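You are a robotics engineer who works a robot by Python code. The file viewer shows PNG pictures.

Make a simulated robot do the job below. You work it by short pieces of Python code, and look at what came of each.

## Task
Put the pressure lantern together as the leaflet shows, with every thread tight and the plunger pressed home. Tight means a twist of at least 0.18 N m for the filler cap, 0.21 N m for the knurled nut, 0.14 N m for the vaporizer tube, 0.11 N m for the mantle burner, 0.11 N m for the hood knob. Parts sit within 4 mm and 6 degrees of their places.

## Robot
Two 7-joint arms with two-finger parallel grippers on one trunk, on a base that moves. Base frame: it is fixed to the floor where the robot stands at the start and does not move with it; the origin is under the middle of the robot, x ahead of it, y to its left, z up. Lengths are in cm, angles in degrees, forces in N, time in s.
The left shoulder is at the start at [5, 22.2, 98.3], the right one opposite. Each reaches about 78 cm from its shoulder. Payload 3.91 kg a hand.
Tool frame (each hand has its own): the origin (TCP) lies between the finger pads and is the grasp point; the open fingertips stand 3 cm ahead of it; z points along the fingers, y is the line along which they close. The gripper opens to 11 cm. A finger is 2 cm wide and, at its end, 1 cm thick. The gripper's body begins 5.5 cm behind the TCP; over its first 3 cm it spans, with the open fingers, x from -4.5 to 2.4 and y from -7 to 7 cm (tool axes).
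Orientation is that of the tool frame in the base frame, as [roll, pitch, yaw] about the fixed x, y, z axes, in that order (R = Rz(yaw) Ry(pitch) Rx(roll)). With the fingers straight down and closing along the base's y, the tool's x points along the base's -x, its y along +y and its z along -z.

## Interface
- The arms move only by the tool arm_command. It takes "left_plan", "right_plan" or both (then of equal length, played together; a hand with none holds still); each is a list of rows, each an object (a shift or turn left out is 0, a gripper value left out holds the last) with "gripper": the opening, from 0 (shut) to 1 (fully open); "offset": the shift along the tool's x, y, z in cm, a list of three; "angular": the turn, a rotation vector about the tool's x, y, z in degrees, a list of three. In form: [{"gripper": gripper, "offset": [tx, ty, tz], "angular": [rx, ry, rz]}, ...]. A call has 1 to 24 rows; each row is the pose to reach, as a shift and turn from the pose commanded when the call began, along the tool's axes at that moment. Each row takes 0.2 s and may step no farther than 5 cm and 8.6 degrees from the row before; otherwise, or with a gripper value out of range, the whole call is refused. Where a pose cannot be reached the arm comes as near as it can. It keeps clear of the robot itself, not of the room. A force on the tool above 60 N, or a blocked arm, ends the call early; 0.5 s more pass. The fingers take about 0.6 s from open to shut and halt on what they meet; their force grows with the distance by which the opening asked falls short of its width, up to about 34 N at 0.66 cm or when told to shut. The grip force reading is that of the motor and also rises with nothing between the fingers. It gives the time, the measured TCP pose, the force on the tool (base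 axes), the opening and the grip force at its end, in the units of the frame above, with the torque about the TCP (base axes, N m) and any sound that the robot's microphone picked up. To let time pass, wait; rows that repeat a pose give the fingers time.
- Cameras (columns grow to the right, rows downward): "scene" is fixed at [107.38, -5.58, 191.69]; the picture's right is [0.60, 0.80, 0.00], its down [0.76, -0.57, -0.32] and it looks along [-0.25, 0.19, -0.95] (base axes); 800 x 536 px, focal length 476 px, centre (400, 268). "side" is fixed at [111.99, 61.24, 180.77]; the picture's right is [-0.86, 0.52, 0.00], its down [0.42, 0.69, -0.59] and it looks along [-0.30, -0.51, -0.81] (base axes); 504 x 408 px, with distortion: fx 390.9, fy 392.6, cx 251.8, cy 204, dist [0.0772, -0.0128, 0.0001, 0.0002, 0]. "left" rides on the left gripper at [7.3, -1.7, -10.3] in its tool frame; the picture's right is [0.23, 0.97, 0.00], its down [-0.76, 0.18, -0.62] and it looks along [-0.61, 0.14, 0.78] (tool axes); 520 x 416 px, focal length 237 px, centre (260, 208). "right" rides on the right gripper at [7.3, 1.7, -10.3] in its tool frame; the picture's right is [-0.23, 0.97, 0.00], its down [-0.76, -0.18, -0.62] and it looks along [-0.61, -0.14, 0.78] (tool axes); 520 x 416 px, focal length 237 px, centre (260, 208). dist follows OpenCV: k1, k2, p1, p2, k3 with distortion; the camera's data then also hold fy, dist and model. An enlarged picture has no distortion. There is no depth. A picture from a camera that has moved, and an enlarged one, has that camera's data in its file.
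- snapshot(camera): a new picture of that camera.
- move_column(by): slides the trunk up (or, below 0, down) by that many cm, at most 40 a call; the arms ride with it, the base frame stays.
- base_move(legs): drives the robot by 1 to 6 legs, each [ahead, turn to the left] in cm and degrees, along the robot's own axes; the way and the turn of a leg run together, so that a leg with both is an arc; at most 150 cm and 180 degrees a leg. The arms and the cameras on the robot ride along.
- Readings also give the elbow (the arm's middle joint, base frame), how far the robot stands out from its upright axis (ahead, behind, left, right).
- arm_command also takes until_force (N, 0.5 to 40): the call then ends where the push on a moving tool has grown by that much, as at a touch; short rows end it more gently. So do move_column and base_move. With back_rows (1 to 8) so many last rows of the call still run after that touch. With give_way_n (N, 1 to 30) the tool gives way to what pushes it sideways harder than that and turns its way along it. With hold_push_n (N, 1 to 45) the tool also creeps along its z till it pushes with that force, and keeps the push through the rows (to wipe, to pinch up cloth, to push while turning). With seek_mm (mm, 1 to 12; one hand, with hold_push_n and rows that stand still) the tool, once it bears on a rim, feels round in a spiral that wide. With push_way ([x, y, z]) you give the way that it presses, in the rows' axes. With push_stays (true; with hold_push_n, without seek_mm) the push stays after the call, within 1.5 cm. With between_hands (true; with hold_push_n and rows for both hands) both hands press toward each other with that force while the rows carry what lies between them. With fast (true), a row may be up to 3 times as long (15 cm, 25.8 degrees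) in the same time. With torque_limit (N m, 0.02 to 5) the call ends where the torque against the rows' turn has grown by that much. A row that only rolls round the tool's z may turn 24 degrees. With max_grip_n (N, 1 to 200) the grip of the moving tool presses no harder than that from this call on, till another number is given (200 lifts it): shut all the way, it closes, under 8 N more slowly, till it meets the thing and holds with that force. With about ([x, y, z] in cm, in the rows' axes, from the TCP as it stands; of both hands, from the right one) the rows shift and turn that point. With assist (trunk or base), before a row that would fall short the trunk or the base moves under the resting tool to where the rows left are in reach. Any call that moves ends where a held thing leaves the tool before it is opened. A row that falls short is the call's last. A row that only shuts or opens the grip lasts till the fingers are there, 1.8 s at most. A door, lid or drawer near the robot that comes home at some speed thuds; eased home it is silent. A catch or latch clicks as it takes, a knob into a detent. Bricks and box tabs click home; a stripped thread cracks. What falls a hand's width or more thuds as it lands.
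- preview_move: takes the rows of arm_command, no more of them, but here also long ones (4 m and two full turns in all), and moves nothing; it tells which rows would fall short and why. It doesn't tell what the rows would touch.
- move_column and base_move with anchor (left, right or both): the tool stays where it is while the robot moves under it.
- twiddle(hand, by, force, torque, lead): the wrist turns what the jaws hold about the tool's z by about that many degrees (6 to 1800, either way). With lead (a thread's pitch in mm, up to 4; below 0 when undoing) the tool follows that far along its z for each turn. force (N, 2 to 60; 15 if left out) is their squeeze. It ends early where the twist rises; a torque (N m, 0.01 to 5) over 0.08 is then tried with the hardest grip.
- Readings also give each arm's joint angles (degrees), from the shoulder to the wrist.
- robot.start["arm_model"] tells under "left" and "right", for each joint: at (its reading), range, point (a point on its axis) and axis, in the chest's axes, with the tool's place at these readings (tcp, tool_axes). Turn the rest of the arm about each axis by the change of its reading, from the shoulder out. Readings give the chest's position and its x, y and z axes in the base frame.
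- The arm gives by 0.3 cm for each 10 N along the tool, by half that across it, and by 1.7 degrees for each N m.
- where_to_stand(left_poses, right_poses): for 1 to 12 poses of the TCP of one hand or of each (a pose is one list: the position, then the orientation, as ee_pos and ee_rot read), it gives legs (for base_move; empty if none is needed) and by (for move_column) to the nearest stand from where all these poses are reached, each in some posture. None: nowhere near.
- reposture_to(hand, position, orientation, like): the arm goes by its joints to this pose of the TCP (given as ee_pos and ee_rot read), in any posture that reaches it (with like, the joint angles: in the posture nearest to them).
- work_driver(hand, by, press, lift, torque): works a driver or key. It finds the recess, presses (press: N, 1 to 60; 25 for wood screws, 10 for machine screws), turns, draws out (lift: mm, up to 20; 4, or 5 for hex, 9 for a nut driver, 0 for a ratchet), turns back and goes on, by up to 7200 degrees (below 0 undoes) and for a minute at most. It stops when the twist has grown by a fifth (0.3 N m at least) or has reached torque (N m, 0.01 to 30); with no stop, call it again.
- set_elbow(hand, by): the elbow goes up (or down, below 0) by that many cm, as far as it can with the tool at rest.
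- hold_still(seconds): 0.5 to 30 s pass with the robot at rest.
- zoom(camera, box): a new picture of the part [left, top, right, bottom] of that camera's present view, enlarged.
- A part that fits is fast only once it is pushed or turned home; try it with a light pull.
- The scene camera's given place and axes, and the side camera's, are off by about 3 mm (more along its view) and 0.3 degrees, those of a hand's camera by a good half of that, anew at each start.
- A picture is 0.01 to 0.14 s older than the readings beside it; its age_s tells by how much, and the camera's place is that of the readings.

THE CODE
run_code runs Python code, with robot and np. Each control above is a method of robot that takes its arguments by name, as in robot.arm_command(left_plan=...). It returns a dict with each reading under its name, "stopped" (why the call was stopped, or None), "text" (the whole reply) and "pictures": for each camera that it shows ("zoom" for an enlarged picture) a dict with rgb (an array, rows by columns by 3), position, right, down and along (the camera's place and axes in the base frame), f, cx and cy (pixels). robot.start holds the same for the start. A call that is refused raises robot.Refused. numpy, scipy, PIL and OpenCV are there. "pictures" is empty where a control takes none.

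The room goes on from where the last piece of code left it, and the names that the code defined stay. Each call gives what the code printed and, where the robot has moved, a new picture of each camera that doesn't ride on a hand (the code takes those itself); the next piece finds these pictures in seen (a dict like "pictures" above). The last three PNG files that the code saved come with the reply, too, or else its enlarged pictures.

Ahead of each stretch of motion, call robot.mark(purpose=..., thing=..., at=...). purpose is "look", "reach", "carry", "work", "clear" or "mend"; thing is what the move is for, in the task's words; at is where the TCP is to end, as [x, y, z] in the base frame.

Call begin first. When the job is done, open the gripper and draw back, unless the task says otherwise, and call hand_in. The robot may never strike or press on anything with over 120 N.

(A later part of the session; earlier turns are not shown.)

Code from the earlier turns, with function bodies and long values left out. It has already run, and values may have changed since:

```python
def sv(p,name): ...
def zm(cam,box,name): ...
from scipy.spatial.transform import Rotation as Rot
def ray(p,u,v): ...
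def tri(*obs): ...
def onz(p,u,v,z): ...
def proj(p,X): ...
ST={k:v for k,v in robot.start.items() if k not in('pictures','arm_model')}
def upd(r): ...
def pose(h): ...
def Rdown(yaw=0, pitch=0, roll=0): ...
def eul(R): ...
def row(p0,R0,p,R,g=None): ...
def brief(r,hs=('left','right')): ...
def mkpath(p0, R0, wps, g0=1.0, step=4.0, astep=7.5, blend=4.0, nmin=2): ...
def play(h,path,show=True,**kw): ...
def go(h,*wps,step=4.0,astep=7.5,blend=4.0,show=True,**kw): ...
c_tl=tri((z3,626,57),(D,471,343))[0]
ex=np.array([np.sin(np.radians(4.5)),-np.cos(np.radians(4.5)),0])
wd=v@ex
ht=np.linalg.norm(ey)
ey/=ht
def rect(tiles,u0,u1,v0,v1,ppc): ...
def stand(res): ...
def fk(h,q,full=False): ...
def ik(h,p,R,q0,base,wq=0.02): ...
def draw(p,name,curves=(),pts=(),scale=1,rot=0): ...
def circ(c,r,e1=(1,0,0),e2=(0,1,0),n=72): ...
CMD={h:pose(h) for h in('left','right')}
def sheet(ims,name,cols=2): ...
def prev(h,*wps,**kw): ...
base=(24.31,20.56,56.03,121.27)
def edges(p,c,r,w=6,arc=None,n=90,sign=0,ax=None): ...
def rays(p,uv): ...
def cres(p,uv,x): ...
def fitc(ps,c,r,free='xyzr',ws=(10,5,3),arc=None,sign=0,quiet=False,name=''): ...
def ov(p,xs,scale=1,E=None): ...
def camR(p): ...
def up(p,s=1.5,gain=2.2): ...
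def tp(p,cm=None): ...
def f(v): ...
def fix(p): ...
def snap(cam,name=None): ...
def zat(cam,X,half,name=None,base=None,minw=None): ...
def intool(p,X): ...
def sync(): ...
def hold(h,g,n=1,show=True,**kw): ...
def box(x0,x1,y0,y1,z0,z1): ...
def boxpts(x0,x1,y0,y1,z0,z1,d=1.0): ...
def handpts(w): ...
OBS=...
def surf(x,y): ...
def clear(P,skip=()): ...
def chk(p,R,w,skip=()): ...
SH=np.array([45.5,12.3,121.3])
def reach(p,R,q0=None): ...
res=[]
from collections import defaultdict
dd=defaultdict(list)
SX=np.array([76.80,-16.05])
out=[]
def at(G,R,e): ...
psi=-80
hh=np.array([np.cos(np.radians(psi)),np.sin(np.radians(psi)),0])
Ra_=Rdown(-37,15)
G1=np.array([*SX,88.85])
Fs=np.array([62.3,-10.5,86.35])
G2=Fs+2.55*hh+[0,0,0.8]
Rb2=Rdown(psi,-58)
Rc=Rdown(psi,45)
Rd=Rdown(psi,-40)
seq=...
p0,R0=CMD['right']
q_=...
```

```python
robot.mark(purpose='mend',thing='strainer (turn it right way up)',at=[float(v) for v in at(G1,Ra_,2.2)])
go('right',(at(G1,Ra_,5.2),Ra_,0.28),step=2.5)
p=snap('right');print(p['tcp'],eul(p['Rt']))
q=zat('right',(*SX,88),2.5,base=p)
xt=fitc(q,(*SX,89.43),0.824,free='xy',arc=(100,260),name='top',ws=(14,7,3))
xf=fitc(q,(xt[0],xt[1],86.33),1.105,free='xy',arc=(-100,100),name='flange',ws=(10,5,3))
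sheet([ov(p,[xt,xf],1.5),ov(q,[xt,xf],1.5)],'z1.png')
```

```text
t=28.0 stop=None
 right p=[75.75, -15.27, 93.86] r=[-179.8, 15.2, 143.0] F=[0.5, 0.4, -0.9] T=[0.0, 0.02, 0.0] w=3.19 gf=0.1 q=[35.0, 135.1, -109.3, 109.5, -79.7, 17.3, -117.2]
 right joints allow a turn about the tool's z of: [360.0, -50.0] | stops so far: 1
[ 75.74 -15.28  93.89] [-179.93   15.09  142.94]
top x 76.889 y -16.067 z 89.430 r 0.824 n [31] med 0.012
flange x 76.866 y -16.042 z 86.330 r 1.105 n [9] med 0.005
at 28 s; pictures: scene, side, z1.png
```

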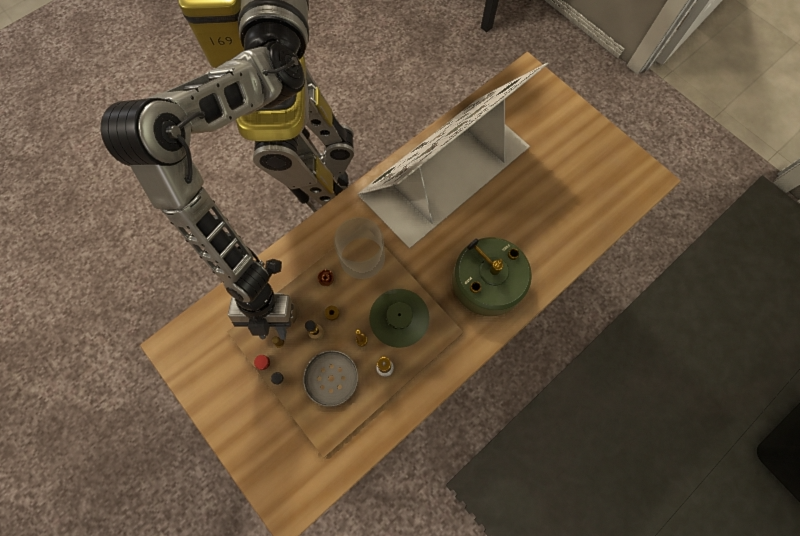

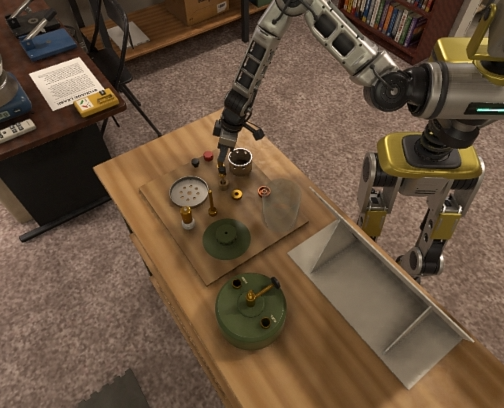

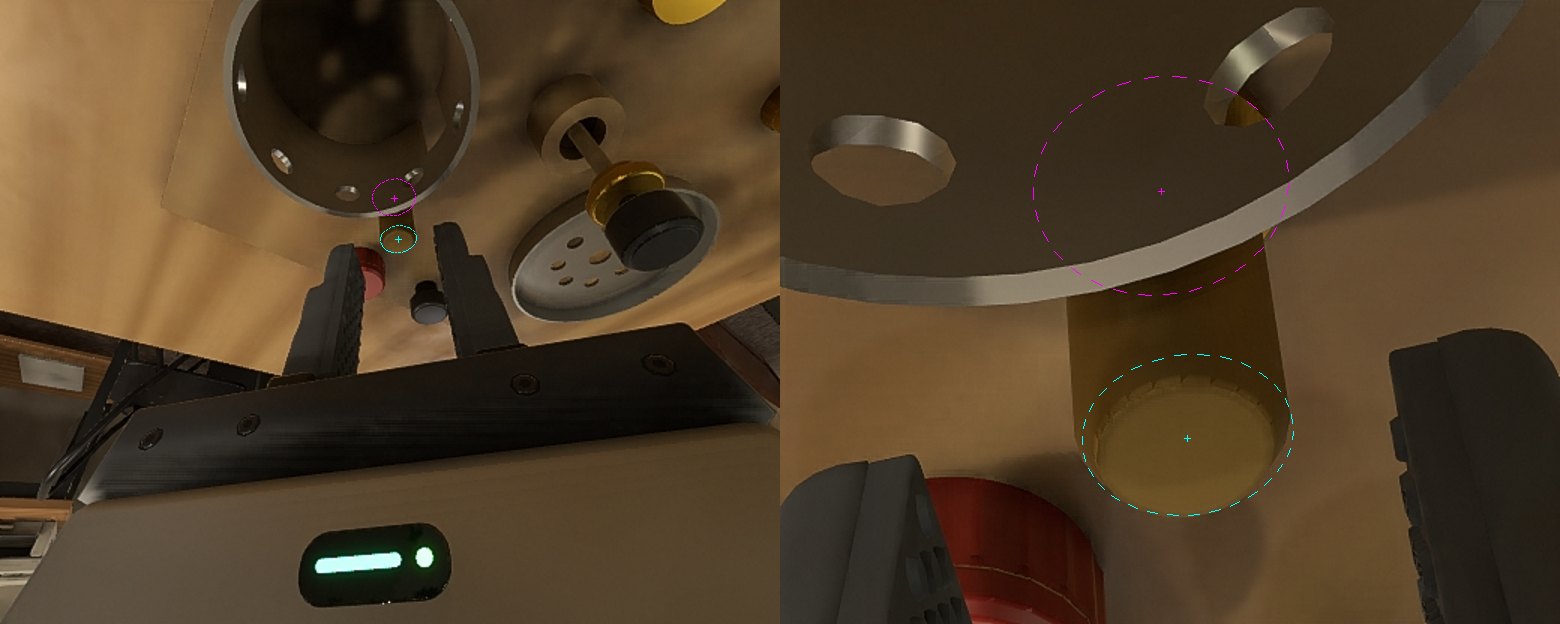

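```python
r=go('right',(at(G1,Ra_,2.2),Ra_,0.28),step=2.0,until_force=3)
p=snap('right');q=zat('right',(*SX,88.5),2.5,base=p)
xt=fitc(q,(*SX,89.43),0.824,free='xy',arc=(100,260),name='top',ws=(14,7,3));print(intool(q,xt))
if not r['stopped'] and abs(intool(q,xt)[1])<0.3 and len(fitc.E[0])>20:
    hold('right',0.0,max_grip_n=8)
p2=snap('right');q2=zat('right',(*SX,88.5),2.5,base=p2)
sheet([ov(q,[xt],1.5),ov(q2,[xt],1.5)],'z1.png')
```

```text
t=29.7 stop=None
 right p=[76.44, -15.84, 90.84] r=[-179.9, 15.1, 142.8] F=[0.4, -0.3, -0.4] T=[0.04, -0.02, 0.02] w=3.19 gf=0.0 q=[34.7, 128.8, -112.3, 105.2, -81.9, 13.2, -113.4]
 right joints allow a turn about the tool's z of: [360.0, -60.0] | stops so far: 1
top x 76.934 y -16.098 z 89.430 r 0.824 n [40] med 0.015
[-0.19 -0.05  1.65]
t=31.1 stop=None
 right p=[76.46, -15.82, 90.84] r=[-179.9, 15.1, 142.8] F=[0.0, -0.2, 0.1] T=[0.0, 0.01, -0.01] w=1.62 gf=6.6 q=[34.7, 128.8, -112.3, 105.3, -81.9, 13.2, -113.4]
 right joints allow a turn about the tool's z of: [360.0, -60.0] | stops so far: 1
at 31 s; pictures: scene, side, z1.png
```

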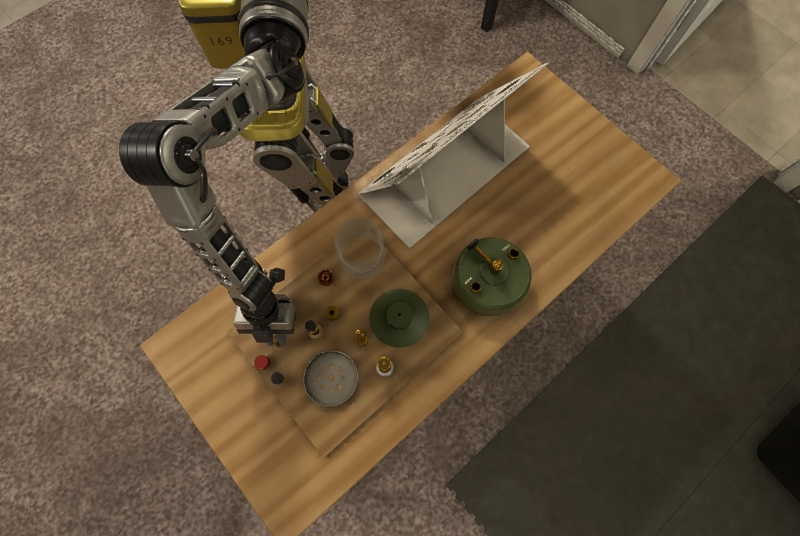

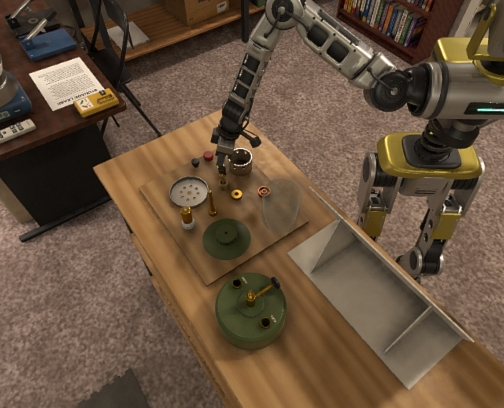

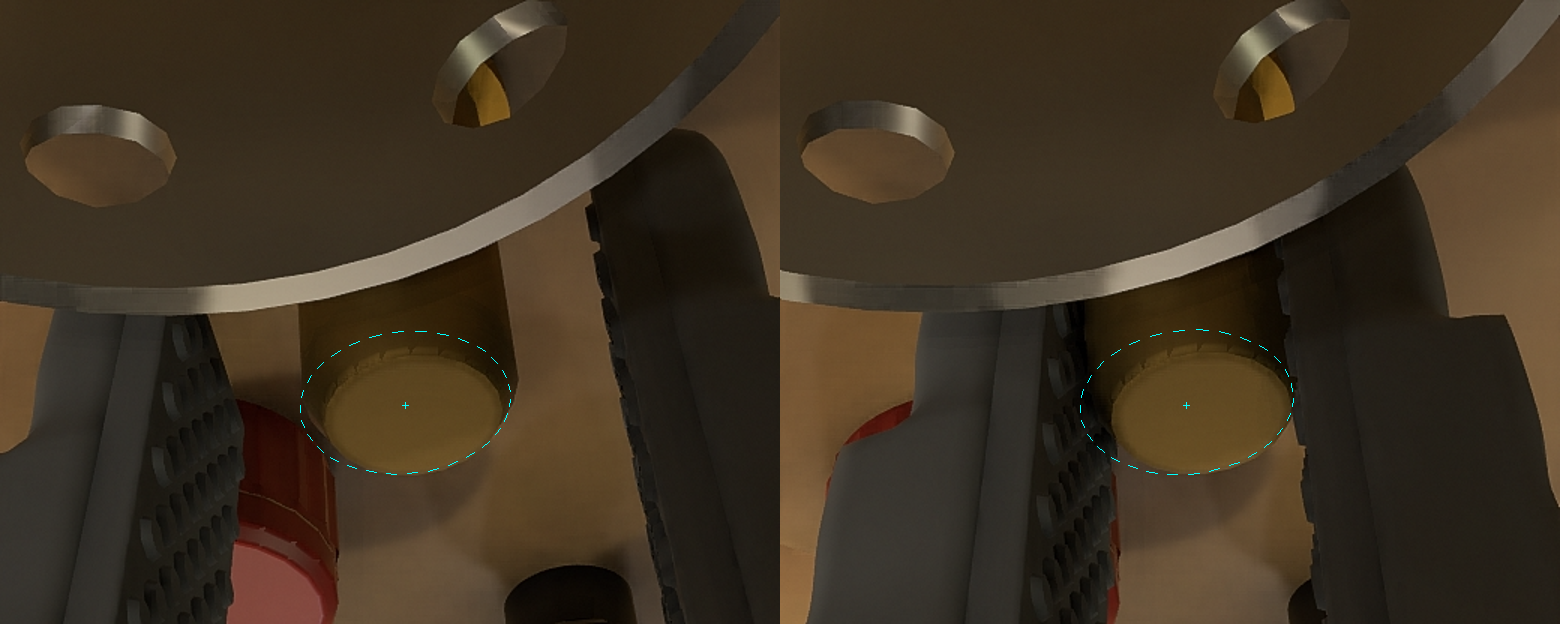

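```python
G2=Fs+2.55*hh+[0,0,0.8]
wps=[(at(G1+[0.2,-1,3.2],Ra_,2.2),Ra_),(at((70,-21,92),Rdown(-60,-12),2.2),Rdown(-60,-12)),(at((63.2,-16.5,90),Rdown(psi,-45),2.2),Rdown(psi,-45)),(at(G2+[0,0,0.9],Rb2,2.2),Rb2)]
if prev('right',*wps,step=3,blend=3):
    robot.mark(purpose='mend',thing='strainer (lay it down)',at=[float(v) for v in at(G2,Rb2,2.2)])
    go('right',*wps,step=3,blend=3)
p=snap('right');print(p['tcp'],eul(p['Rt']),CMD['right'][0])
q=zat('right',Fs+[0,-1,1.5],3,base=p);s1=zat('side',Fs,8);s2=zat('scene',Fs,8)
sheet([p,q,s1,s2],'z1.png')
```

```text
15 rows: every row is in reach
t=34.4 stop=None
 right p=[63.24, -14.8, 89.07] r=[179.9, -57.8, 100.0] F=[0.6, 0.4, 0.7] T=[-0.02, 0.03, 0.01] w=1.62 gf=7.1 q=[93.8, 141.7, -141.4, 61.1, -26.0, 93.5, -148.1]
 right joints allow a turn about the tool's z of: [320.0, -30.0] | stops so far: 1
[ 63.17 -14.84  89.07] [180.   -57.98  99.9 ] [ 63.07 -14.85  89.22]
at 34 s; pictures: scene, side, z1.png
```

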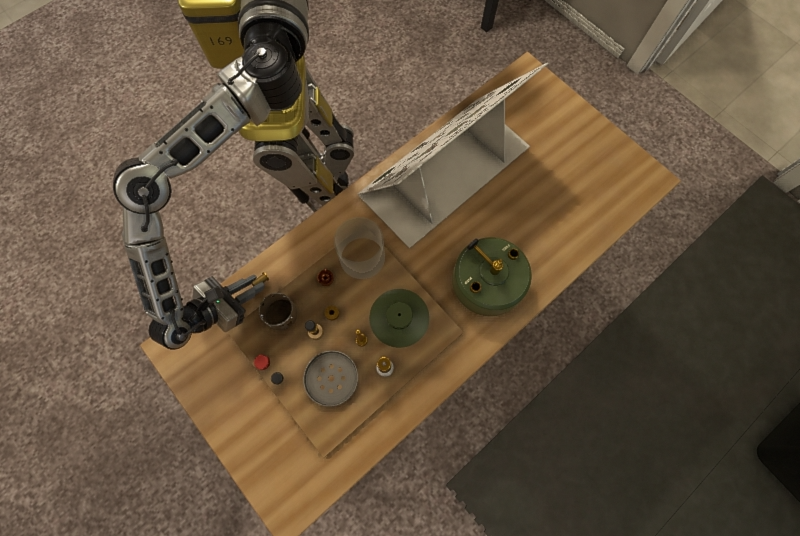

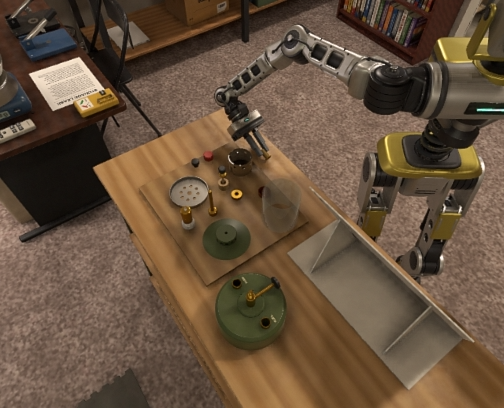

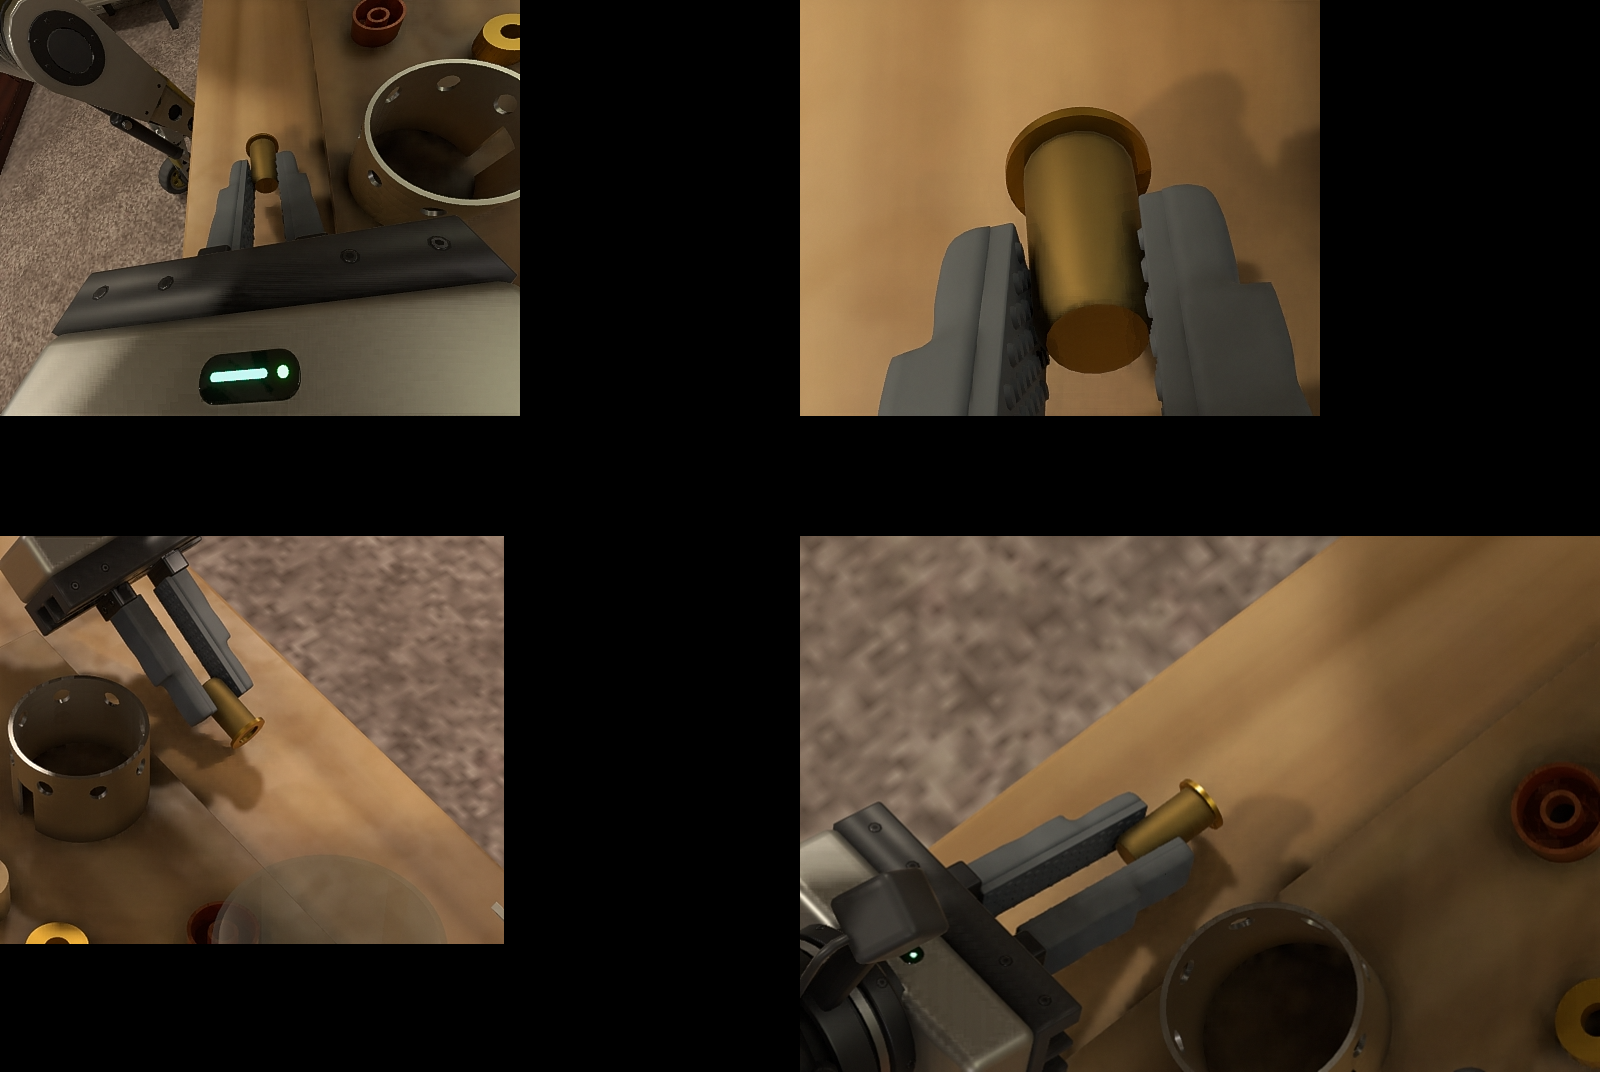

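```python
p0,R0=CMD['right']
r=go('right',(p0+[0,0,-1.5],R0),step=0.5,until_force=2)
hold('right',0.25)
p=snap('right');print(p['tcp'],eul(p['Rt']),CMD['right'][0])
q=zat('right',Fs+[0,-1,0.5],3,base=p);s1=zat('side',Fs,6);s2=zat('scene',Fs,6)
sheet([p,q,s1,s2],'z1.png')
```

```text
t=35.9 stop=stopped in row 5 (right hand): the force on the tool changed by as much as was asked; the commanded pose now lies on the row's line, as far along as the tool got
 right p=[63.41, -15.01, 88.07] r=[-179.9, -57.7, 99.9] F=[-0.5, 0.5, 0.7] T=[0.01, 0.02, 0.02] w=1.62 gf=6.0 q=[95.9, 141.3, -142.7, 59.1, -26.7, 93.6, -148.6]
 right joints allow a turn about the tool's z of: [320.0, -30.0] | stops so far: 1 | stopped in row 5 (right hand): the force on the tool changed by as much as was asked; the commanded pose now lies on the row's line, as far along as the tool got
t=36.4 stop=None
 right p=[63.18, -14.78, 88.1] r=[-179.9, -57.6, 99.9] F=[0.3, 0.4, -0.3] T=[-0.01, 0.01, 0.04] w=2.72 gf=0.1 q=[95.7, 141.5, -142.7, 59.4, -26.8, 93.4, -148.6]
 right joints allow a turn about the tool's z of: [320.0, -30.0] | stops so far: 1
[ 63.1  -14.9   88.15] [179.91 -57.81 100.05] [ 63.41 -15.01  88.07]
at 36 s; pictures: scene, side, z1.png
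```

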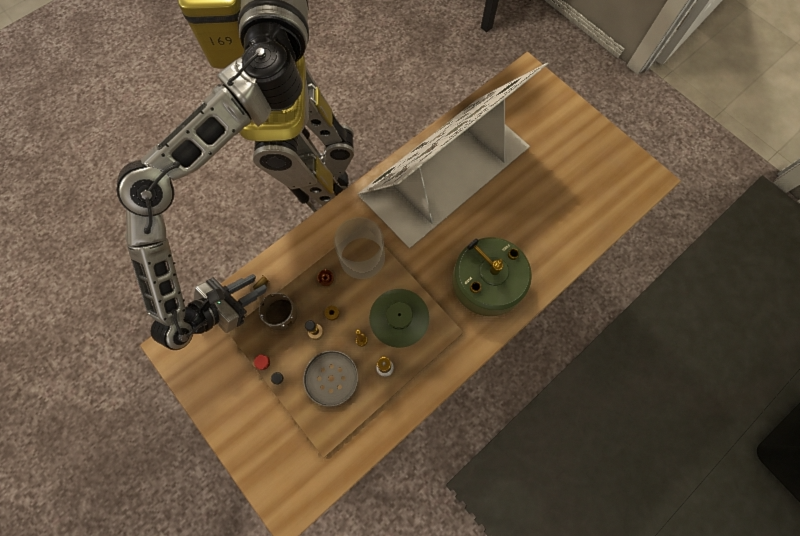

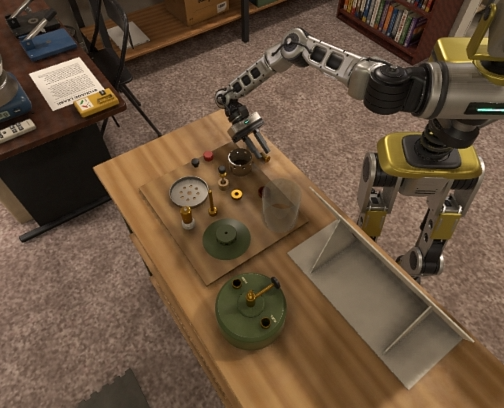

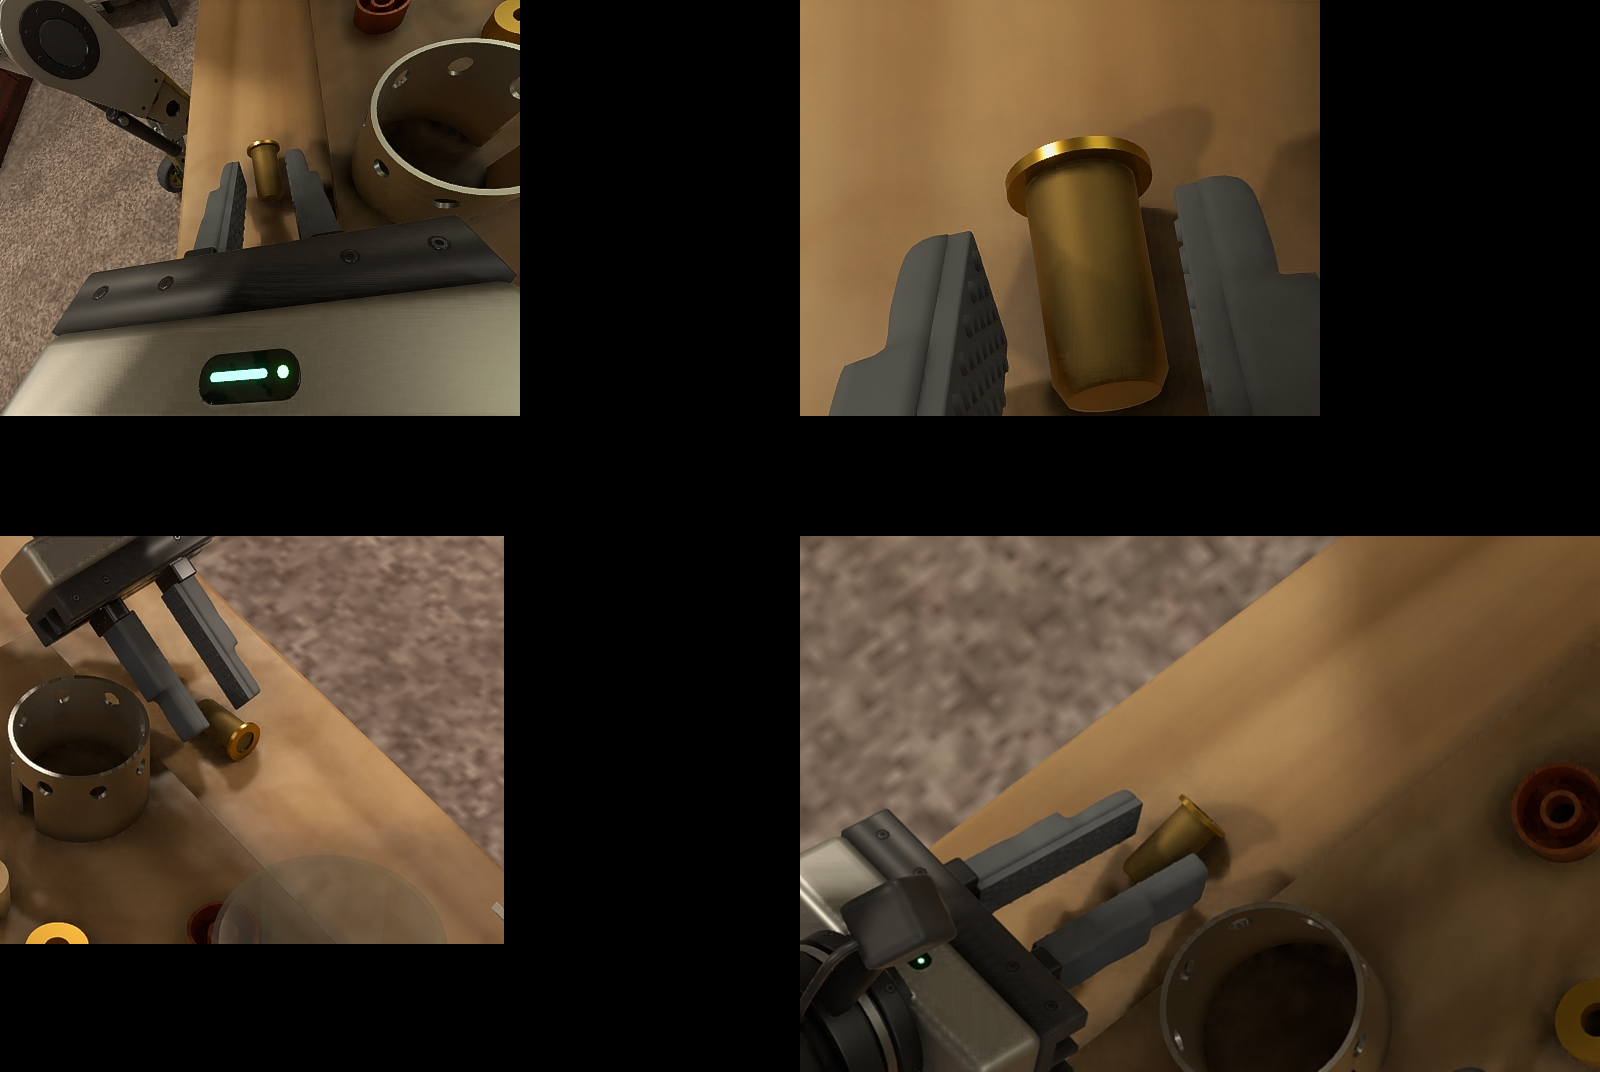

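```python
ZT=85.2
fa=(onz(q,206,188,ZT+1.1)+onz(q,352,172,ZT+1.1))/2;fb=(onz(q,251,381,ZT+.82)+onz(q,368,365,ZT+.82))/2
print(fa,fb,np.linalg.norm(onz(q,206,188,ZT+1.1)-onz(q,352,172,ZT+1.1)),np.degrees(np.arctan2(*(fb-fa)[[1,0]])),np.linalg.norm(fb-fa))
psi=float(np.degrees(np.arctan2(*(fb-fa)[[1,0]])));hh=np.array([np.cos(np.radians(psi)),np.sin(np.radians(psi)),0])
sync();Rc=Rdown(psi,45)
Rm_=Rdown(psi,-30)
wps=[(at(fa+2*hh+[0,0,2.6],Rdown(psi,-45),2.6),Rdown(psi,-45),0.3),(at(fa+[0,0,3],Rdown(psi,0),2.6),Rdown(psi,0),0.33),(at(fa,Rc,5.0),Rc,0.33)]
if prev('right',*wps,step=3,blend=3):
    robot.mark(purpose='mend',thing='strainer (take it by the flange)',at=[float(v) for v in at(fa,Rc,2.6)])
    go('right',*wps,step=3,blend=3);print(ST['right_elbow'])
p=snap('right');print(p['tcp'],eul(p['Rt']),CMD['right'][0])
q=zat('right',fa,2.5,base=p);s1=zat('side',Fs,6);s2=zat('scene',Fs,6)
sheet([p,q,s1,s2],'z1.png')
```

```text
[ 62.42 -10.73  86.3 ] [ 62.96 -13.78  86.02] 2.2510869307937234 -79.89635795315053 3.1079394943091665
16 rows: every row is in reach
t=40.0 stop=None
 right p=[61.96, -7.32, 89.82] r=[179.6, 45.0, 100.0] F=[-0.5, 0.1, -0.2] T=[0.01, -0.02, -0.02] w=3.61 gf=0.1 q=[-44.4, 115.0, -48.7, 140.3, 38.4, -62.4, -144.1]
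 right joints allow a turn about the tool's z of: [340.0, -40.0] | stops so far: 1
[73.09, 4.26, 128.43]
[61.82 -7.14 89.77] [179.57  44.86 100.04] [61.8  -7.25 89.84]
at 40 s; pictures: scene, side, z1.png
```

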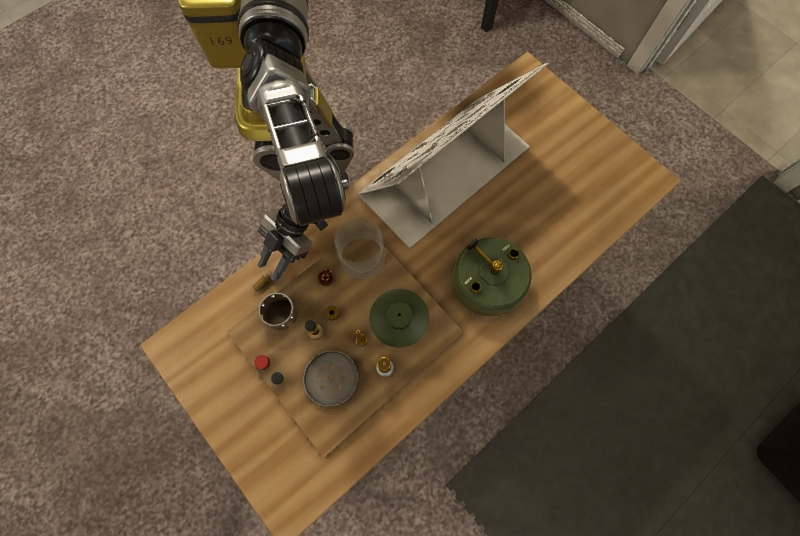

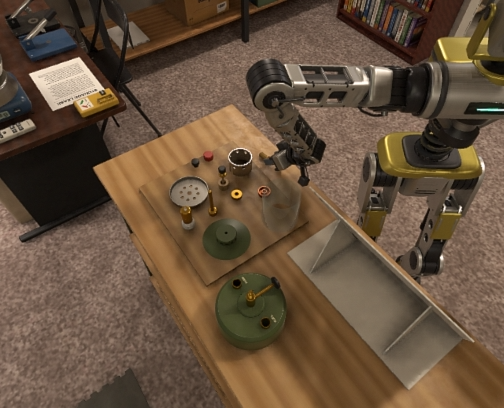

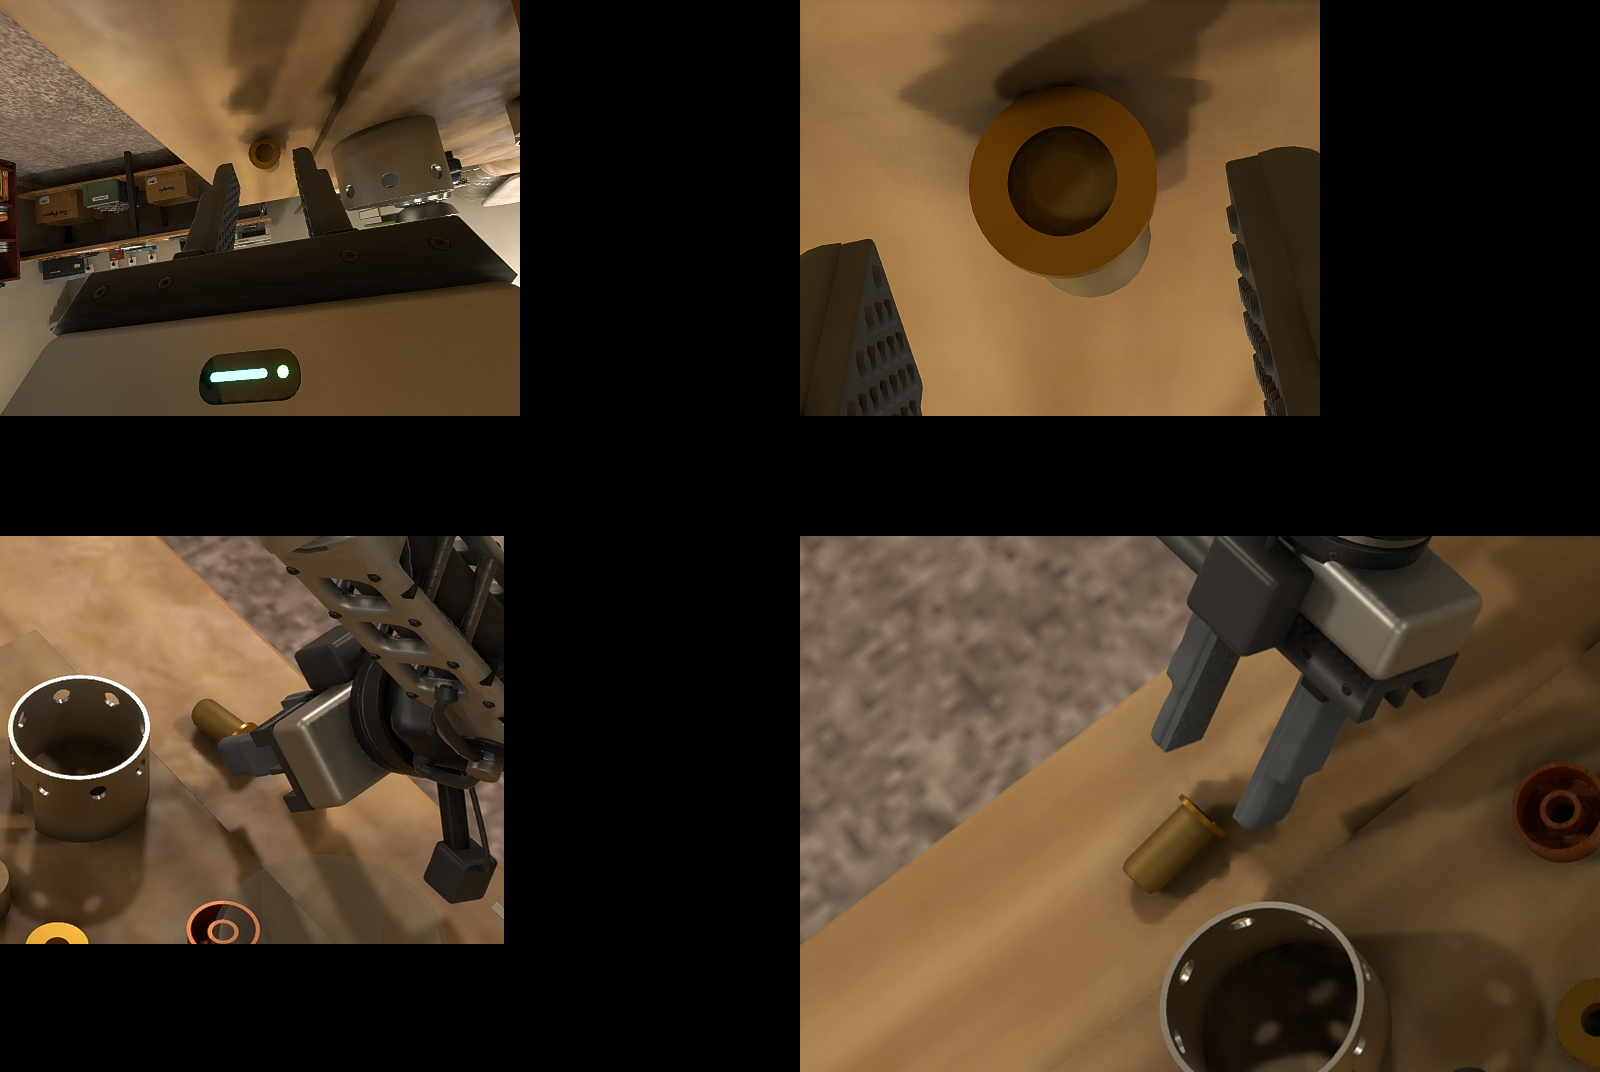

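```python
def inframe(p,O,R):
    q=dict(p);Ri=R.inv();q['position']=Ri.apply(np.array(p['position'])-O)
    for k in('right','down','along'): q[k]=Ri.apply(p[k])
    return q
nrm=-hh*np.cos(np.radians(5))+np.array([0,0,np.sin(np.radians(5))])
Rf=Rot.align_vectors([nrm],[[0,0,1]])[0]
qq=inframe(q,fa,Rf);x=fitc(qq,(0,0,0.1),1.105,free='xyz',ws=(10,5,3),name='flange face')
fc=fa+Rf.apply(x[:3])-0.1*nrm;print(fc,intool(q,fc))
sheet([ov(qq,[x],1.5)],'z1.png',1)
sync()
# the lowest finger corner should stay 0.2 above the table
tgt=at(fc+[0,0,0.08]+0.08*hh,Rc,2.6);print(tgt,chk(tgt,Rc,3.6),(tgt+Rc.apply([1,0,3]))[2]-(fc[2]-1.1))
```

```text
flange face x 0.115 y 0.032 z 0.528 r 1.105 n [41] med 0.012
[ 62.46 -10.29  86.33] [0.15 0.05 4.71]
[62.15 -8.56 88.24] ((np.float64(2.964292846932332), 'collar'), np.float64(2.5490930779865977), np.float64(0.2156407000709919)) 0.19005050633883513
at 40 s; pictures: z1.png
```

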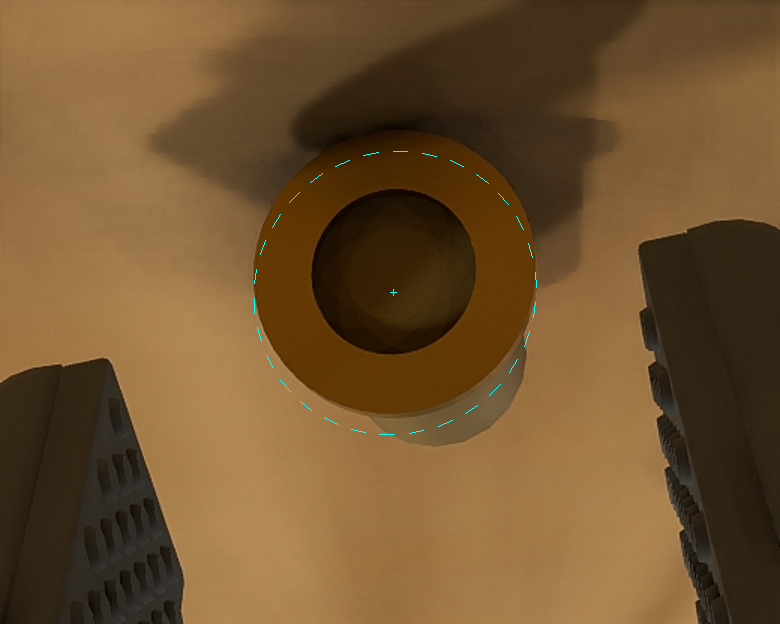

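```python
x=fitc(qq,onz(qq,263,181,0.4),1.105,free='xyz',ws=(8,5,3),name='flange face');xi=fitc(qq,x[:3],0.644,free='xyz',ws=(4,3),name='inner')
fc=fa+Rf.apply(x[:3])-0.1*nrm;print(fc,intool(q,fc))
sheet([ov(qq,[x,xi],1.5)],'z1.png',1)
tgt=at(fc+[0,0,0.08]+0.08*hh,Rc,2.6);print(tgt,chk(tgt,Rc,3.6),(tgt+Rc.apply([1,0,3]))[2]-(fc[2]-1.1))
```

```text
flange face x 0.111 y 0.192 z 0.548 r 1.105 n [90] med 0.002
inner x 0.108 y 0.200 z 0.525 r 0.644 n [90] med 0.001
[ 62.48 -10.26  86.17] [0.28 0.07 4.8 ]
[62.17 -8.52 88.09] ((np.float64(2.9548421834764382), 'collar'), np.float64(2.393648684381745), np.float64(0.06019630646613905)) 0.19005050633883513
at 40 s; pictures: z1.png
```

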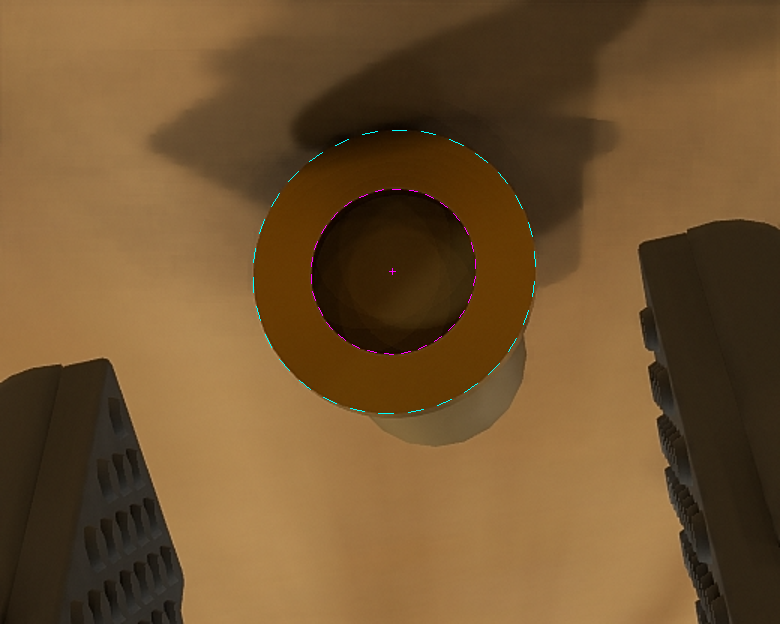

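```python
tgt=at(fc+[0,0,0.08]+0.25*hh,Rc,2.6)
r=go('right',(tgt,Rc,0.3),step=1.5,until_force=3)
p=snap('right');q=zat('right',fc,2.5,base=p);qq=inframe(q,fa,Rf)
x=fitc(qq,x[:3],0.644,free='xyz',ws=(16,8,4),name='inner');f2=fa+Rf.apply(x[:3])-0.1*nrm;t_=intool(q,f2);print(f2,t_)
if abs(t_[1])<0.3 and 2.0<t_[2]<2.75: hold('right',0.0,max_grip_n=8)
p2=snap('right');q2=zat('right',fc,2.5,base=p2)
sheet([ov(qq,[x],1.5),up(q2,1.5,1)],'z1.png')
```

```text
t=41.4 stop=None
 right p=[62.32, -8.93, 88.04] r=[179.9, 45.2, 99.8] F=[-0.7, -0.2, -1.0] T=[0.03, 0.0, 0.0] w=3.33 gf=0.1 q=[-46.1, 111.6, -49.2, 135.7, 36.7, -61.0, -145.2]
 right joints allow a turn about the tool's z of: [330.0, -40.0] | stops so far: 1
inner x 0.158 y 0.231 z 0.340 r 0.644 n [90] med 0.001
[ 62.57 -10.45  86.12] [ 0.28 -0.06  2.46]
t=42.5 stop=None
 right p=[62.31, -8.95, 88.04] r=[-179.8, 45.0, 100.2] F=[-0.4, -0.5, 0.1] T=[-0.01, 0.02, 0.02] w=2.21 gf=9.3 q=[-46.0, 111.9, -49.5, 135.7, 36.6, -60.3, -145.4]
 right joints allow a turn about the tool's z of: [330.0, -40.0] | stops so far: 1
at 43 s; pictures: scene, side, z1.png
```

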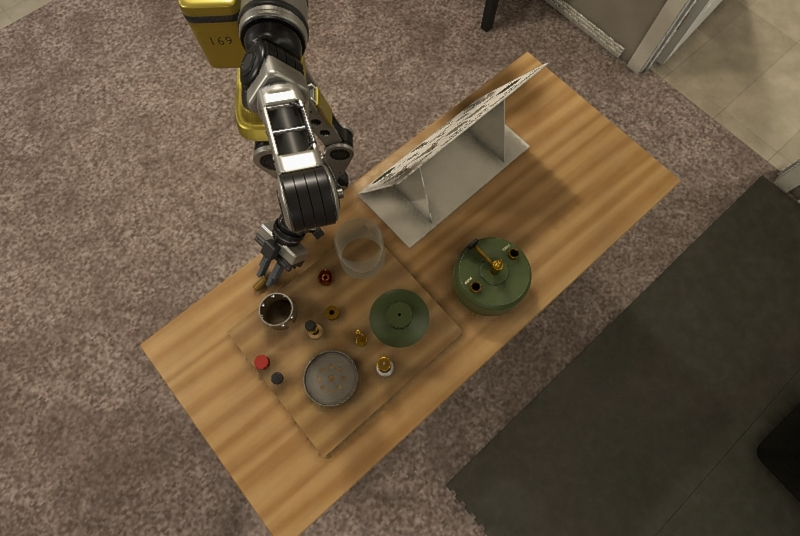

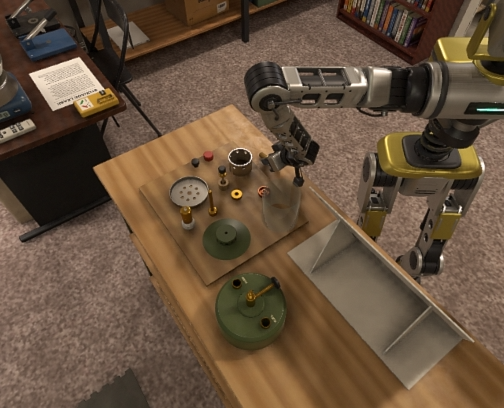

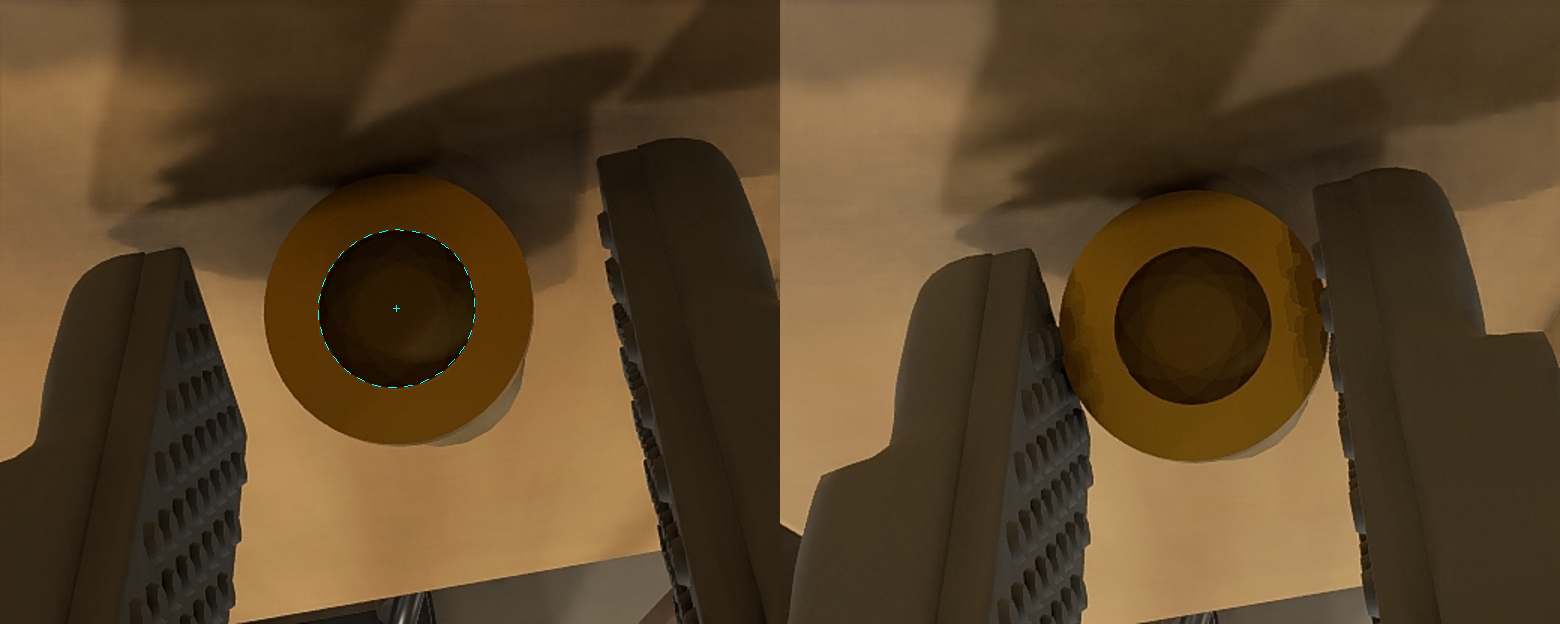

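```python
qq=inframe(q2,fa,Rf);x=fitc(qq,x[:3],0.644,free='xyz',ws=(16,8,4),name='inner');f2=fa+Rf.apply(x[:3])-0.1*nrm;FT_=intool(q2,f2);print(FT_)
sync()
def atv(G,R,v): return np.array(G,float)-R.apply(v)
Rd=Rdown(psi,-40);F3=np.array([62.6,-10.4,89.4])
wps=[(atv(F3+[0,0,-1.2],Rdown(psi,36),FT_),Rdown(psi,36)),(atv(F3+[0,0,0.3],Rdown(psi,0),FT_),Rdown(psi,0)),(atv(F3,Rd,FT_),Rd)]
if prev('right',*wps,step=3,blend=3):
    robot.mark(purpose='mend',thing='strainer (stand it upright)',at=[float(v) for v in atv(F3,Rd,FT_)])
    go('right',*wps,step=3,blend=3);print(ST['right_elbow'])
p=snap('right');print(p['tcp'],eul(p['Rt']),CMD['right'][0])
q=zat('right',F3,2.5,base=p);s1=zat('side',F3,6);s2=zat('scene',F3,6)
cyl=[[*F3[:2],F3[2]+.1,1.1],[*F3[:2],F3[2]-3.2,.82]]
sheet([p,ov(q,cyl),ov(s1,cyl),ov(s2,cyl)],'z1.png')
```

```text
inner x 0.257 y 0.125 z 0.262 r 0.644 n [90] med 0.002
[0.26 0.04 2.42]
13 rows: every row is in reach
t=45.5 stop=None
 right p=[62.7, -11.96, 91.19] r=[179.9, -39.9, 100.3] F=[0.1, 0.6, 0.2] T=[0.02, 0.01, 0.01] w=2.21 gf=8.6 q=[67.6, 143.0, -135.0, 91.1, -21.2, 63.4, -146.7]
 right joints allow a turn about the tool's z of: [360.0, -30.0] | stops so far: 1
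[49.02, -16.13, 128.96]
[ 62.72 -11.97  91.08] [179.81 -39.87 100.41] [ 62.87 -12.14  91.09]
at 46 s; pictures: scene, side, z1.png
```

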